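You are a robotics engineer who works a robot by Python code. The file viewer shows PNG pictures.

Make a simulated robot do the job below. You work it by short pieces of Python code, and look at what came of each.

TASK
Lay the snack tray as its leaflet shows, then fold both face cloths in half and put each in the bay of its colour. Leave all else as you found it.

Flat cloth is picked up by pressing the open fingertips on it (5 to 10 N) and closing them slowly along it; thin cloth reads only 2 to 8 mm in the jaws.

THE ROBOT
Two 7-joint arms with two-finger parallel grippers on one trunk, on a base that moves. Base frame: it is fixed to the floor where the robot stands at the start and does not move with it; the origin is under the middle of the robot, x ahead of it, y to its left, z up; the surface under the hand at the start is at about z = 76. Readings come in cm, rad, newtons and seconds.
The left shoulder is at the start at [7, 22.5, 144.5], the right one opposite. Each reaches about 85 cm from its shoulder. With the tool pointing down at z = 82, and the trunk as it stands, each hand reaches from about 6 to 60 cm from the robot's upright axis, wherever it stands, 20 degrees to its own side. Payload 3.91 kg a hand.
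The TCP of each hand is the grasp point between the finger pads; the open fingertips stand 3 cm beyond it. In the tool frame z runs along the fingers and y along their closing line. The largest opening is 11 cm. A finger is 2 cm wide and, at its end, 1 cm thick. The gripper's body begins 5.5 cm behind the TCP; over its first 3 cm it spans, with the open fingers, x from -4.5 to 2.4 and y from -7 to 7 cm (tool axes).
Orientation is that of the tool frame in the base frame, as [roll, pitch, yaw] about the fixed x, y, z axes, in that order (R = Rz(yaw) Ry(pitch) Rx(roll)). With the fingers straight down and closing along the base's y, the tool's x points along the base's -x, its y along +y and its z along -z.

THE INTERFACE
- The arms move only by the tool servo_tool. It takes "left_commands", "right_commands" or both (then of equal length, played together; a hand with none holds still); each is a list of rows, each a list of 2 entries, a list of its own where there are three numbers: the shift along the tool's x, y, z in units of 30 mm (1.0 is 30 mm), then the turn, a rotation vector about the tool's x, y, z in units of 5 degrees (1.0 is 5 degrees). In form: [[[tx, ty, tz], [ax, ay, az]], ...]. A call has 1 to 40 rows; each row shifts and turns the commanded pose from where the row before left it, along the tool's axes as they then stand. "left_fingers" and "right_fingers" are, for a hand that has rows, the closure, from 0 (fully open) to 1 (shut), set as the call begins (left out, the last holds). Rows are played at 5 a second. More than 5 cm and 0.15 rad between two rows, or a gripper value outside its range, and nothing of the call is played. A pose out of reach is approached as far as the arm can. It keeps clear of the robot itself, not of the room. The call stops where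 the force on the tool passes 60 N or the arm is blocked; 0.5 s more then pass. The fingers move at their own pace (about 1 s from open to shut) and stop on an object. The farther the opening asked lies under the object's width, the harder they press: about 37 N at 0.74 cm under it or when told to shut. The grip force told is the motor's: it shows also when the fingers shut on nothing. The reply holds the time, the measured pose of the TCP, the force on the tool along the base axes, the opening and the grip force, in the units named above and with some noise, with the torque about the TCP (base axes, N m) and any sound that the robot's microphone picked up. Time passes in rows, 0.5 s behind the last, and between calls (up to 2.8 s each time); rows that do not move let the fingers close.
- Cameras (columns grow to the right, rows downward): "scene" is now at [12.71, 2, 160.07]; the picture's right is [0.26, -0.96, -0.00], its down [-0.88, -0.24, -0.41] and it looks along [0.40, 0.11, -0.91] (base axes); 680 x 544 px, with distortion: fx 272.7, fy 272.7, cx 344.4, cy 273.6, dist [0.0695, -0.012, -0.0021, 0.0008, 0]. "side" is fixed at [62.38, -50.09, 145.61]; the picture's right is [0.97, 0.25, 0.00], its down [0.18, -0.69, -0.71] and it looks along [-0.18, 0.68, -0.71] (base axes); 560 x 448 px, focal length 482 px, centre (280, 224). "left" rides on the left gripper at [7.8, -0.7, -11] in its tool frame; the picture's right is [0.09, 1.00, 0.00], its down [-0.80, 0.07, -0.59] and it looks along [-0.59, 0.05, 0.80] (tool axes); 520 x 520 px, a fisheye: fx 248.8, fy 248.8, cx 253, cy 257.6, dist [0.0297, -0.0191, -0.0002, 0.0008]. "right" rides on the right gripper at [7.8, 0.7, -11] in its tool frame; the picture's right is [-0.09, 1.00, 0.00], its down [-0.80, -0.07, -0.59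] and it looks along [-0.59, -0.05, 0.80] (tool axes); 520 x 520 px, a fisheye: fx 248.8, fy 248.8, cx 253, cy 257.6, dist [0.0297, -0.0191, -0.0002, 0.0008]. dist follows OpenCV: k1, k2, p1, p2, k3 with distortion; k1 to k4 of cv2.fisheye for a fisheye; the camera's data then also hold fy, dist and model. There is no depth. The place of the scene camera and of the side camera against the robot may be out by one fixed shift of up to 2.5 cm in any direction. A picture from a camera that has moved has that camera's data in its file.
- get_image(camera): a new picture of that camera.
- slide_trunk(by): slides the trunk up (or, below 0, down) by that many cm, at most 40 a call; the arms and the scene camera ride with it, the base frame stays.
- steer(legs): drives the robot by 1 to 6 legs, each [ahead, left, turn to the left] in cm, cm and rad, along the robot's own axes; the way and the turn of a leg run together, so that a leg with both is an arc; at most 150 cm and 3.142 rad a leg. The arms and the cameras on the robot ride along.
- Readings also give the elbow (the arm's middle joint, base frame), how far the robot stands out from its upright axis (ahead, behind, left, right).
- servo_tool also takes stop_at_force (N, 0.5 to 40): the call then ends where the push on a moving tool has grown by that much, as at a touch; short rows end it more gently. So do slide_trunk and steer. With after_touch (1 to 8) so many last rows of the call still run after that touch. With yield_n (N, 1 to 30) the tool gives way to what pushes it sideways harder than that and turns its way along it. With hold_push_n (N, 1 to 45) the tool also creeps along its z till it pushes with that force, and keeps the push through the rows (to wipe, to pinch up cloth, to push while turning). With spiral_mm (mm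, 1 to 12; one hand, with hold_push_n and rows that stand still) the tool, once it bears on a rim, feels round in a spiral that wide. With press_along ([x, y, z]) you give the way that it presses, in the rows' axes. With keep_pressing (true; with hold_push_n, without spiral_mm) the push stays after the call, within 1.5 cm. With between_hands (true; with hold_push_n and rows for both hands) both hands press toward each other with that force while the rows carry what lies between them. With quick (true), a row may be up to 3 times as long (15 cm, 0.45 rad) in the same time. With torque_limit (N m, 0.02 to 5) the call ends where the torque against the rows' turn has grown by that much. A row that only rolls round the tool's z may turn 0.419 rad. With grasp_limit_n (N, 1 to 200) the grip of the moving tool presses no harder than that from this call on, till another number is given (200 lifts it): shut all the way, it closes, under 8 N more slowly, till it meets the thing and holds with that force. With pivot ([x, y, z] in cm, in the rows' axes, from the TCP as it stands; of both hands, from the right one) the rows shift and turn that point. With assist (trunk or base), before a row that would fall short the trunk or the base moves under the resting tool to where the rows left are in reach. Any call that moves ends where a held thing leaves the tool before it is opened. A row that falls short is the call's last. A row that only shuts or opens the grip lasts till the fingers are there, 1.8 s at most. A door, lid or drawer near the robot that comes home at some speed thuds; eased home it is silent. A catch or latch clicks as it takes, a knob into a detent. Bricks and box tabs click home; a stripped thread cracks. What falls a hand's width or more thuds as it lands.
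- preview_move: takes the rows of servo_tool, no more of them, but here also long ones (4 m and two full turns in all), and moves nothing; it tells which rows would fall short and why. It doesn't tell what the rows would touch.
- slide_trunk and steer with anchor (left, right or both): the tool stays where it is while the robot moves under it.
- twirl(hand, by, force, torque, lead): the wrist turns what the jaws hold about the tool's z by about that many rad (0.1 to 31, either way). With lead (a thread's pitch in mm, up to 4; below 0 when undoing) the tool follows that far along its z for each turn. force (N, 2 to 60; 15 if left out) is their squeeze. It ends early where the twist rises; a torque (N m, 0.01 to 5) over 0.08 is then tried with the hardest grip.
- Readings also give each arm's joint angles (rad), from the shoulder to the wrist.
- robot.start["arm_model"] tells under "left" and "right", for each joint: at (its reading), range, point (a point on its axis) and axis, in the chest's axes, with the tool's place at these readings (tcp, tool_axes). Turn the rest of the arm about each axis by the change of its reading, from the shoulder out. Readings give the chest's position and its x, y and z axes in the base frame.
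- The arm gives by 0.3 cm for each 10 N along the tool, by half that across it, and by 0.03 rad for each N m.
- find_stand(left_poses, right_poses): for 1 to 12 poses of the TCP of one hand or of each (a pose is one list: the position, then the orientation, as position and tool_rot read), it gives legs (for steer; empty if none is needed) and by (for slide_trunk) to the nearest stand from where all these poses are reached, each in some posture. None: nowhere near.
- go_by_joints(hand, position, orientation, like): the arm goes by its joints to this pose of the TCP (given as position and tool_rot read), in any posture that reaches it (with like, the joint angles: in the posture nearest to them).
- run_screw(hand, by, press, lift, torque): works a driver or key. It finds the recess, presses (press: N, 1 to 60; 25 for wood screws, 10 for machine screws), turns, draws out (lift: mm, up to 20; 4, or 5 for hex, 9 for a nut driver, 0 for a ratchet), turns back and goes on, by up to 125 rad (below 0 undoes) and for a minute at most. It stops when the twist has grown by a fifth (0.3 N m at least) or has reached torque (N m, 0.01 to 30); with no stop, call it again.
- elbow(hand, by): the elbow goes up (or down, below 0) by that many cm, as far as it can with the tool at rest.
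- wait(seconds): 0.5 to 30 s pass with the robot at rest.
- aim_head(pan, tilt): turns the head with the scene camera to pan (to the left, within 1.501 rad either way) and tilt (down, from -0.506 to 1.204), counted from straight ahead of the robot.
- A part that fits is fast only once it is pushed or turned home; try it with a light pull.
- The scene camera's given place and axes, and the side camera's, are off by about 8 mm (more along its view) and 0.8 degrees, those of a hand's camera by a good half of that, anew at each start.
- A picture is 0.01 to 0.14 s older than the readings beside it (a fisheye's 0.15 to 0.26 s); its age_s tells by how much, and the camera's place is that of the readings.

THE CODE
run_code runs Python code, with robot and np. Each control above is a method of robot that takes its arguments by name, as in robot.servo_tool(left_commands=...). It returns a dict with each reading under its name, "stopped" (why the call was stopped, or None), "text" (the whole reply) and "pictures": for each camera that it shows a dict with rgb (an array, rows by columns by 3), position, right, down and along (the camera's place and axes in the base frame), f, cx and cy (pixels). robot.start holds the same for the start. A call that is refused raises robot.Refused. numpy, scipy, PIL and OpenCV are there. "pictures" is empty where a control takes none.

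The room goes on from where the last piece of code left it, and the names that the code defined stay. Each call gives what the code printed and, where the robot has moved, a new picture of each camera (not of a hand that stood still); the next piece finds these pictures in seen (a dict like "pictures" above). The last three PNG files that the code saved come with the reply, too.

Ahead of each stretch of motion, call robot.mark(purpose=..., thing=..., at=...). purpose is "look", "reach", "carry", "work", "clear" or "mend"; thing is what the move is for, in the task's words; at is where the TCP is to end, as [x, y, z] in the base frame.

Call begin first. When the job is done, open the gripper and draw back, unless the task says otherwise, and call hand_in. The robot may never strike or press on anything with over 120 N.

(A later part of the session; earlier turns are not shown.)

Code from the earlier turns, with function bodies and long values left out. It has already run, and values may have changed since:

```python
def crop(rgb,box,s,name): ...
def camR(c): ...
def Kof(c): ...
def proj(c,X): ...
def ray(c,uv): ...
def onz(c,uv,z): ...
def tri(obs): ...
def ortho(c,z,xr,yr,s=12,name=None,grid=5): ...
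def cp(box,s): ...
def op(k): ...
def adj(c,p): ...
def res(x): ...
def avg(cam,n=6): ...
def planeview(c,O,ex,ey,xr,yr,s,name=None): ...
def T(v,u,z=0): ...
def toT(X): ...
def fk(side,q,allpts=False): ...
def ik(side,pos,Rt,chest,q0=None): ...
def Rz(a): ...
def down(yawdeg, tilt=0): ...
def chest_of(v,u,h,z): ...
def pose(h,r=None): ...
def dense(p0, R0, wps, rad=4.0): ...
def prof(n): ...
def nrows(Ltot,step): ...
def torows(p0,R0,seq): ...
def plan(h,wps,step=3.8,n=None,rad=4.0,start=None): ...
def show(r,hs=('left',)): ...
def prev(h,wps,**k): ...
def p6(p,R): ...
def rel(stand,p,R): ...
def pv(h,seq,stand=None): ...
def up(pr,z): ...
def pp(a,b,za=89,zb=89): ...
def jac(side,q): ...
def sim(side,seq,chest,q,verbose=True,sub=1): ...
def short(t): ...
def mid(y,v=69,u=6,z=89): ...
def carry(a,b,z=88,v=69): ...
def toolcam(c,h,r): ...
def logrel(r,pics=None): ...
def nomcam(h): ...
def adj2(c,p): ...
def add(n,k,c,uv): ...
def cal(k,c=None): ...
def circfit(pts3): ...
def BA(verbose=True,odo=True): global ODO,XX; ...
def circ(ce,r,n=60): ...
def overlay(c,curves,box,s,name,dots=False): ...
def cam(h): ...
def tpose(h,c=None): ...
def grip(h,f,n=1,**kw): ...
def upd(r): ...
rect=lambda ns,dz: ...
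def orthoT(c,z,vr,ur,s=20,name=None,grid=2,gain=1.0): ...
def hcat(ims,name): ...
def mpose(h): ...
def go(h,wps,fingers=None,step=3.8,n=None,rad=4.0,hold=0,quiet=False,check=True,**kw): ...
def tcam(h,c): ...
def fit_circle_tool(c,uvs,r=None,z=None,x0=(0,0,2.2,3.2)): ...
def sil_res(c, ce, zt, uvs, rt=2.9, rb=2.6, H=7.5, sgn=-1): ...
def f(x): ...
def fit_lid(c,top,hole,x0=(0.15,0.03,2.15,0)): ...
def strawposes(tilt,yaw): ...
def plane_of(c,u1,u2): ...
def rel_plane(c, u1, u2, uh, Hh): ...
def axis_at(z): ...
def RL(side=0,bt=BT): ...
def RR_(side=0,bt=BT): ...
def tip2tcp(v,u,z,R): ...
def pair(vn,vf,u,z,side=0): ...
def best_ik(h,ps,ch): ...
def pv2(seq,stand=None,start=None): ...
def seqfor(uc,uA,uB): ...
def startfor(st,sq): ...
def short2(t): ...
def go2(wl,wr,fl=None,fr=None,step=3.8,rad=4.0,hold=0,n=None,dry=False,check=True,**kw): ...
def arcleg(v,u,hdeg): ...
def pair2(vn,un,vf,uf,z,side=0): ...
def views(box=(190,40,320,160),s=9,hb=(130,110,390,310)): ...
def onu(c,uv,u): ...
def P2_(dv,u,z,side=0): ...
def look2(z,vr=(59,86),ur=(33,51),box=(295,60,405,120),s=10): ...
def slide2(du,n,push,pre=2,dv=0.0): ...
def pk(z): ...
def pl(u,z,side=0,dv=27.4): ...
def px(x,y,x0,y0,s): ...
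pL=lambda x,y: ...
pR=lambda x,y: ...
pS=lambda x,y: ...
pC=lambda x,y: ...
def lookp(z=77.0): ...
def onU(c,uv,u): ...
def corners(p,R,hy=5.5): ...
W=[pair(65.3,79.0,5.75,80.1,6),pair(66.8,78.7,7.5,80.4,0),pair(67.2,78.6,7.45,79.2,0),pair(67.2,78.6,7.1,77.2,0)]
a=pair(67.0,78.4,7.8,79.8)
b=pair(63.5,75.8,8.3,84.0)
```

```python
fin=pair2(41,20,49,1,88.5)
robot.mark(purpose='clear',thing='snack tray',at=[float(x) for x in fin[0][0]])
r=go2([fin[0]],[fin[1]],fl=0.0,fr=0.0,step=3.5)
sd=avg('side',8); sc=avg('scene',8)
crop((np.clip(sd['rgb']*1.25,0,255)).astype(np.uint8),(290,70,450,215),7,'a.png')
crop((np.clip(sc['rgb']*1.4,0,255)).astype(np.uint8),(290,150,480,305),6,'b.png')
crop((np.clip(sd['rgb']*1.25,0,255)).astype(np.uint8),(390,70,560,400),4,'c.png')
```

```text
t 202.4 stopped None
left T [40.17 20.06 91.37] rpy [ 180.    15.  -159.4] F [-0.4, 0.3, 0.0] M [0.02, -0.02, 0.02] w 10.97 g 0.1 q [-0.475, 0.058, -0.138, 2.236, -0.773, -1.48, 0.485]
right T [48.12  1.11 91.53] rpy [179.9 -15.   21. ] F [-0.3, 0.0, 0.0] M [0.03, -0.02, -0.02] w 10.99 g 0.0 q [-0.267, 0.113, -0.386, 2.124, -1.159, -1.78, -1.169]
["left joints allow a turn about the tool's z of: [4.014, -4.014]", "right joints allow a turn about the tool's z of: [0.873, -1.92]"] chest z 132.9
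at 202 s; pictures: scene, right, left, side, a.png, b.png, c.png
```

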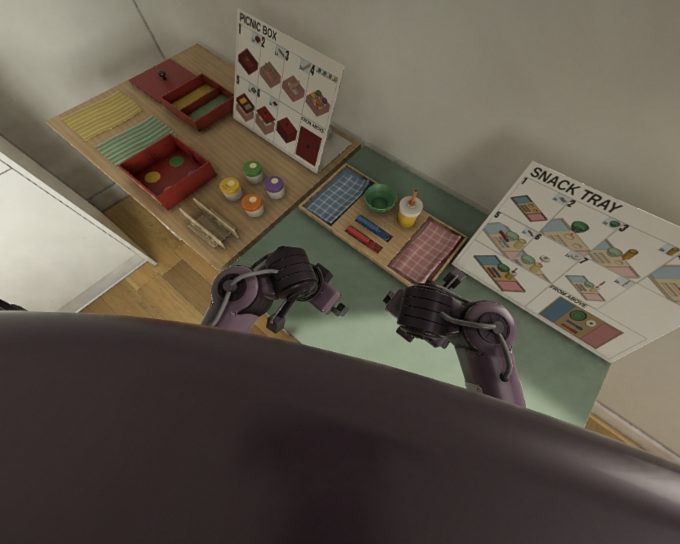

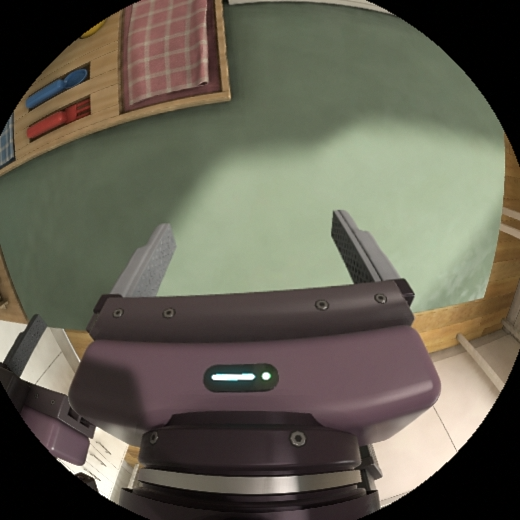

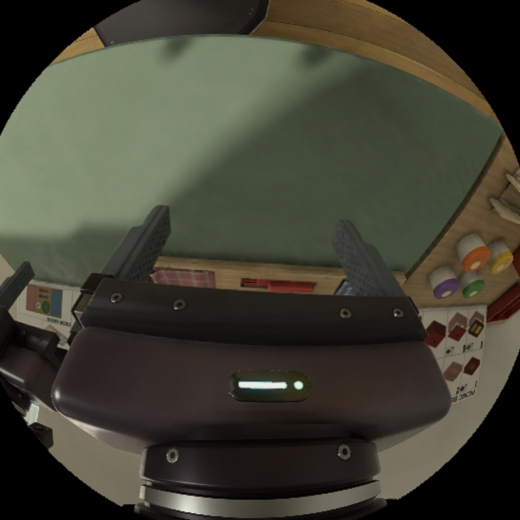

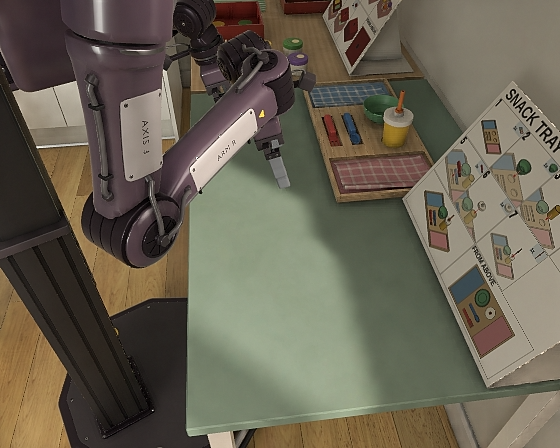

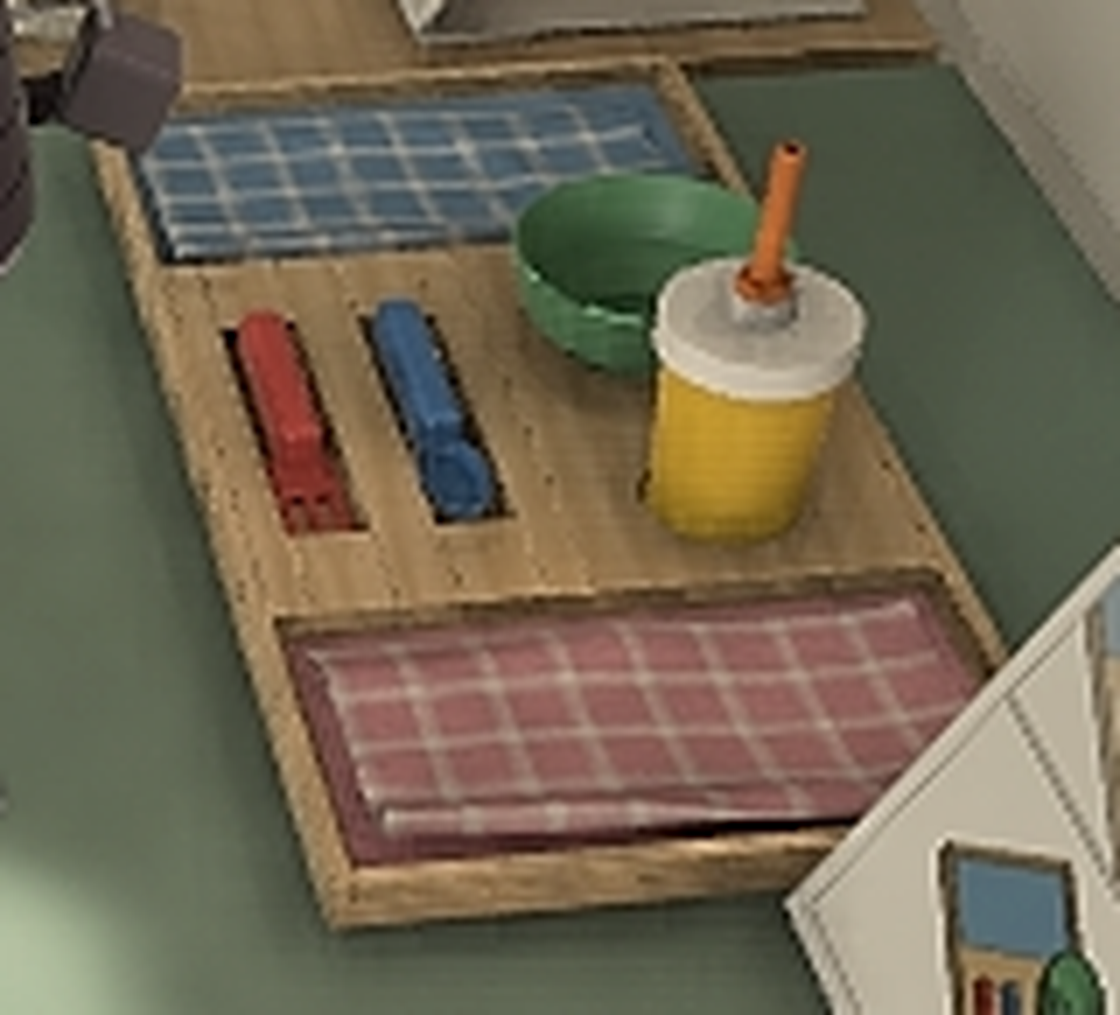

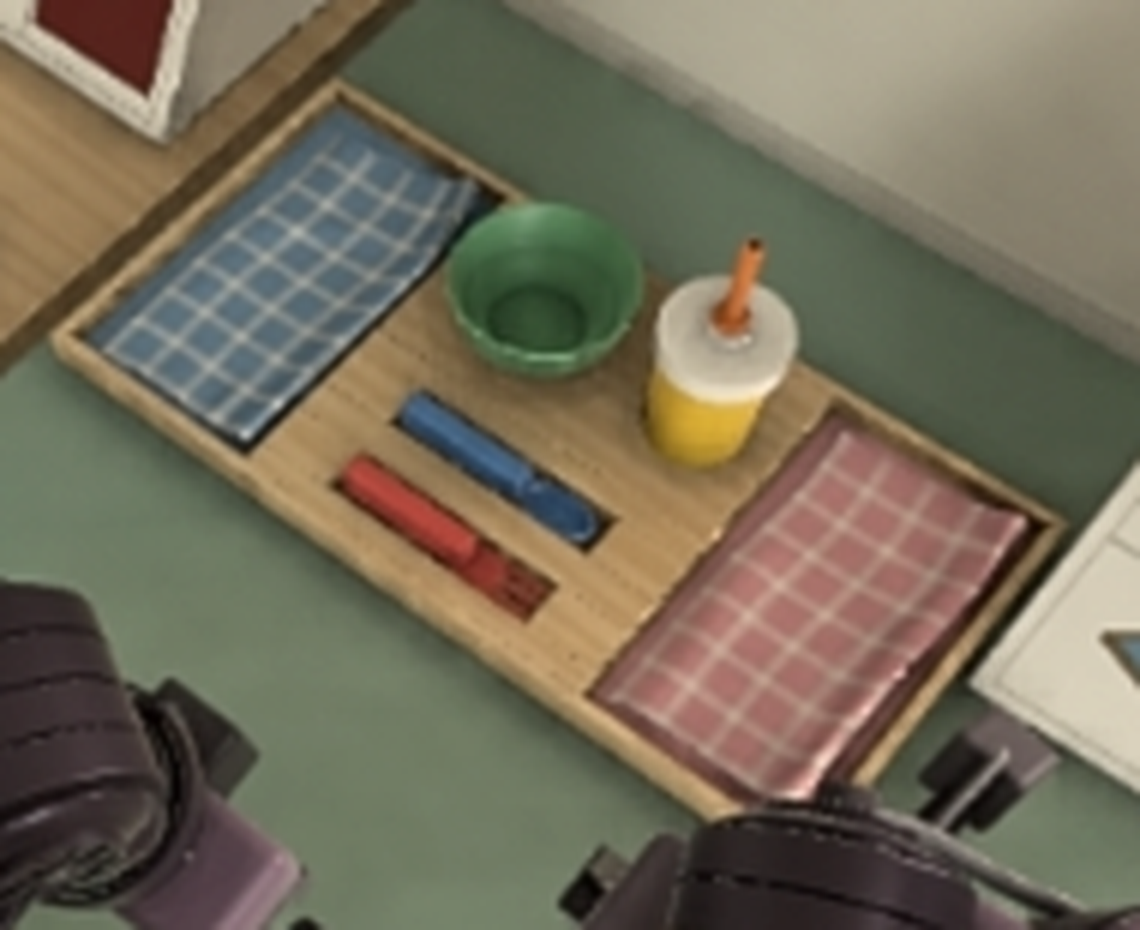

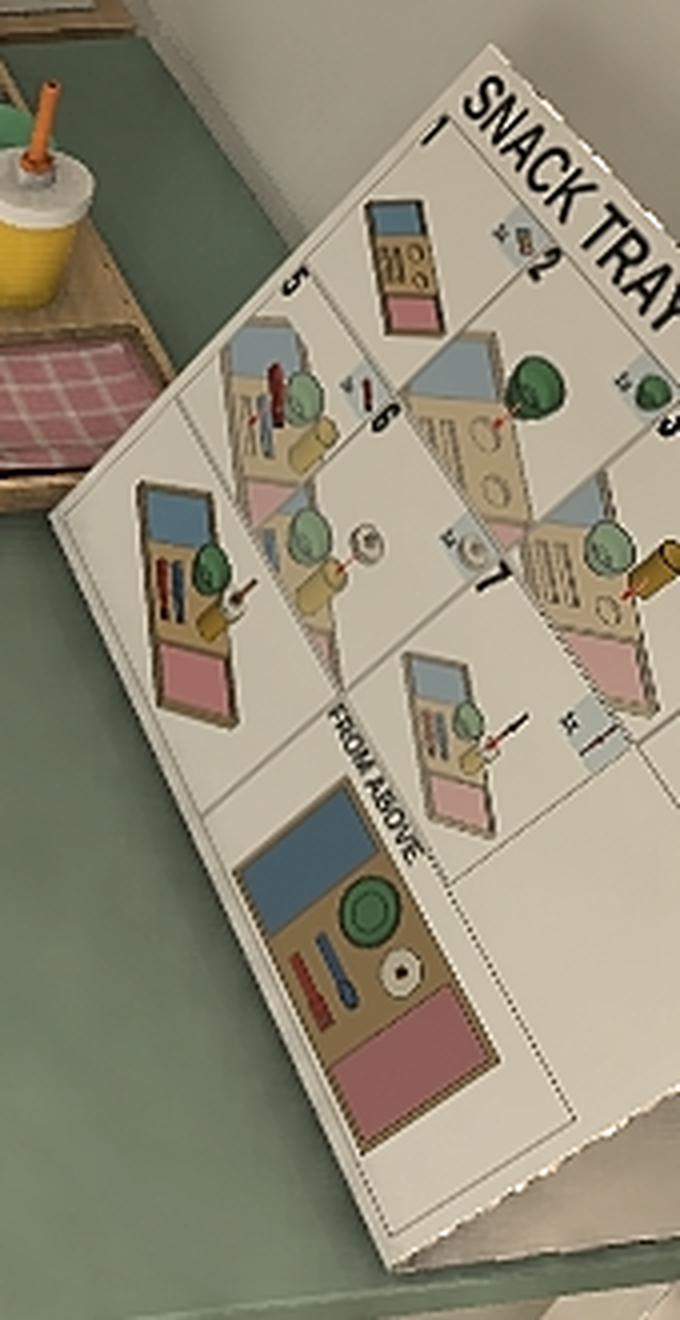

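```python
s0=robot.start['pictures']['side']['rgb']; 
hcat([crop(s0,(0,0,560,448),1.6,'a.png'),crop(sd['rgb'],(0,0,560,448),1.6,'a.png')],'a.png')
c0=cal('scene',robot.start['pictures']['scene']); c1=cal('scene',sc)
hcat([orthoT(c,77,(25,100),(45,135),8,None,grid=10,gain=1.4) for c in(c0,c1)],'b.png')
```

```text
at 202 s; pictures: a.png, b.png
```

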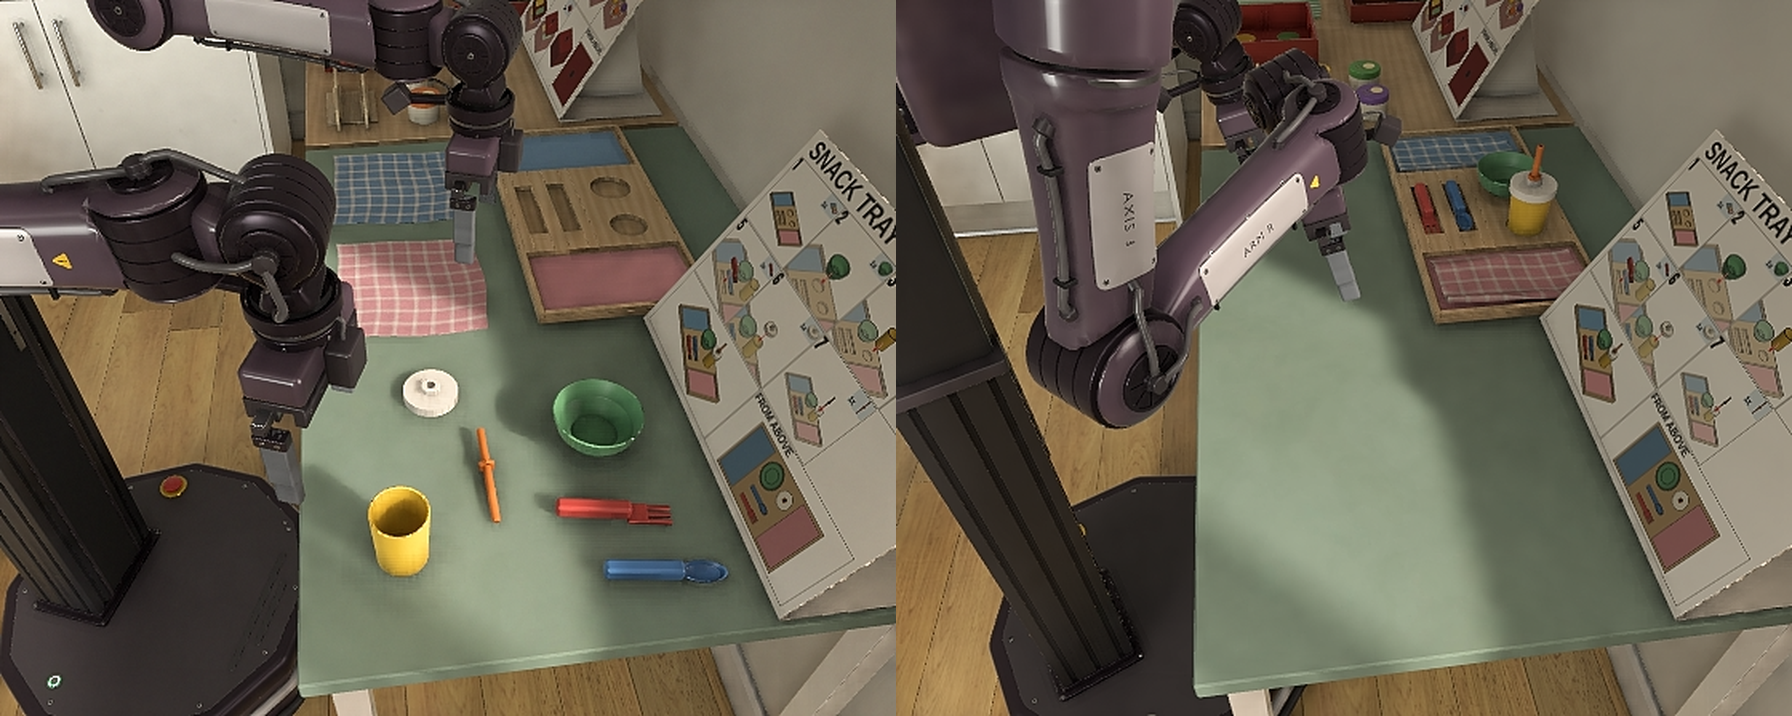

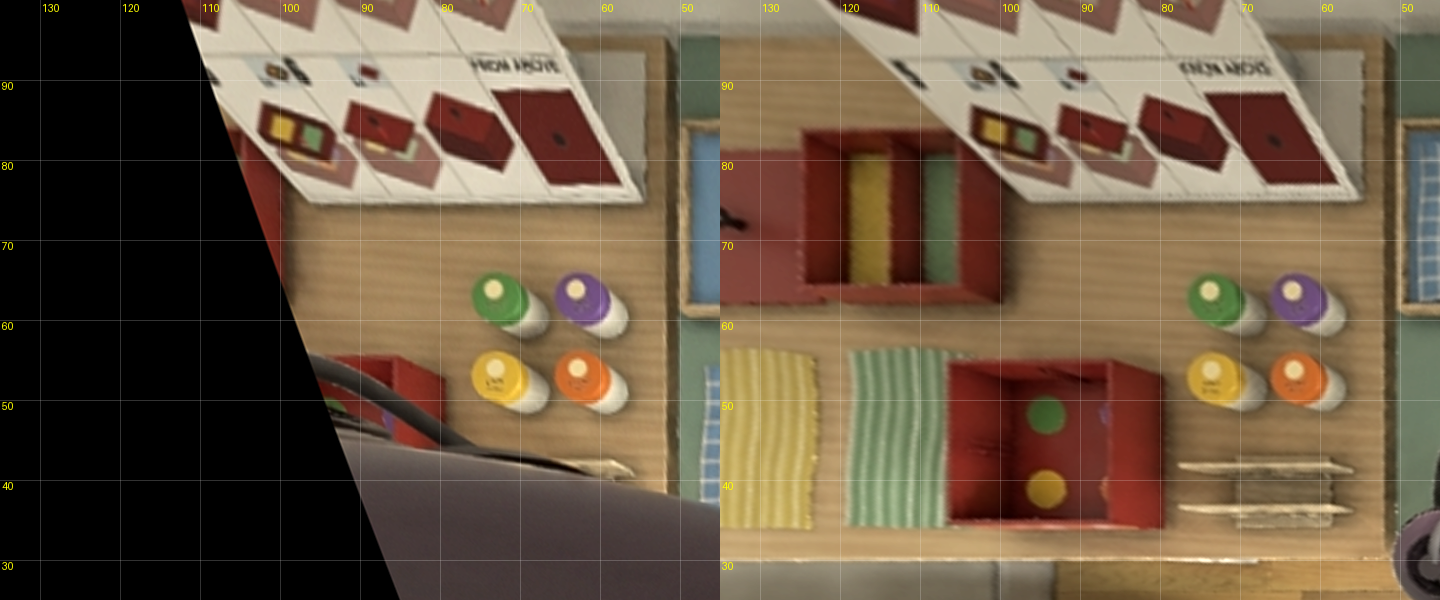

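Request:
hand_in()

```text
Handed in.
```

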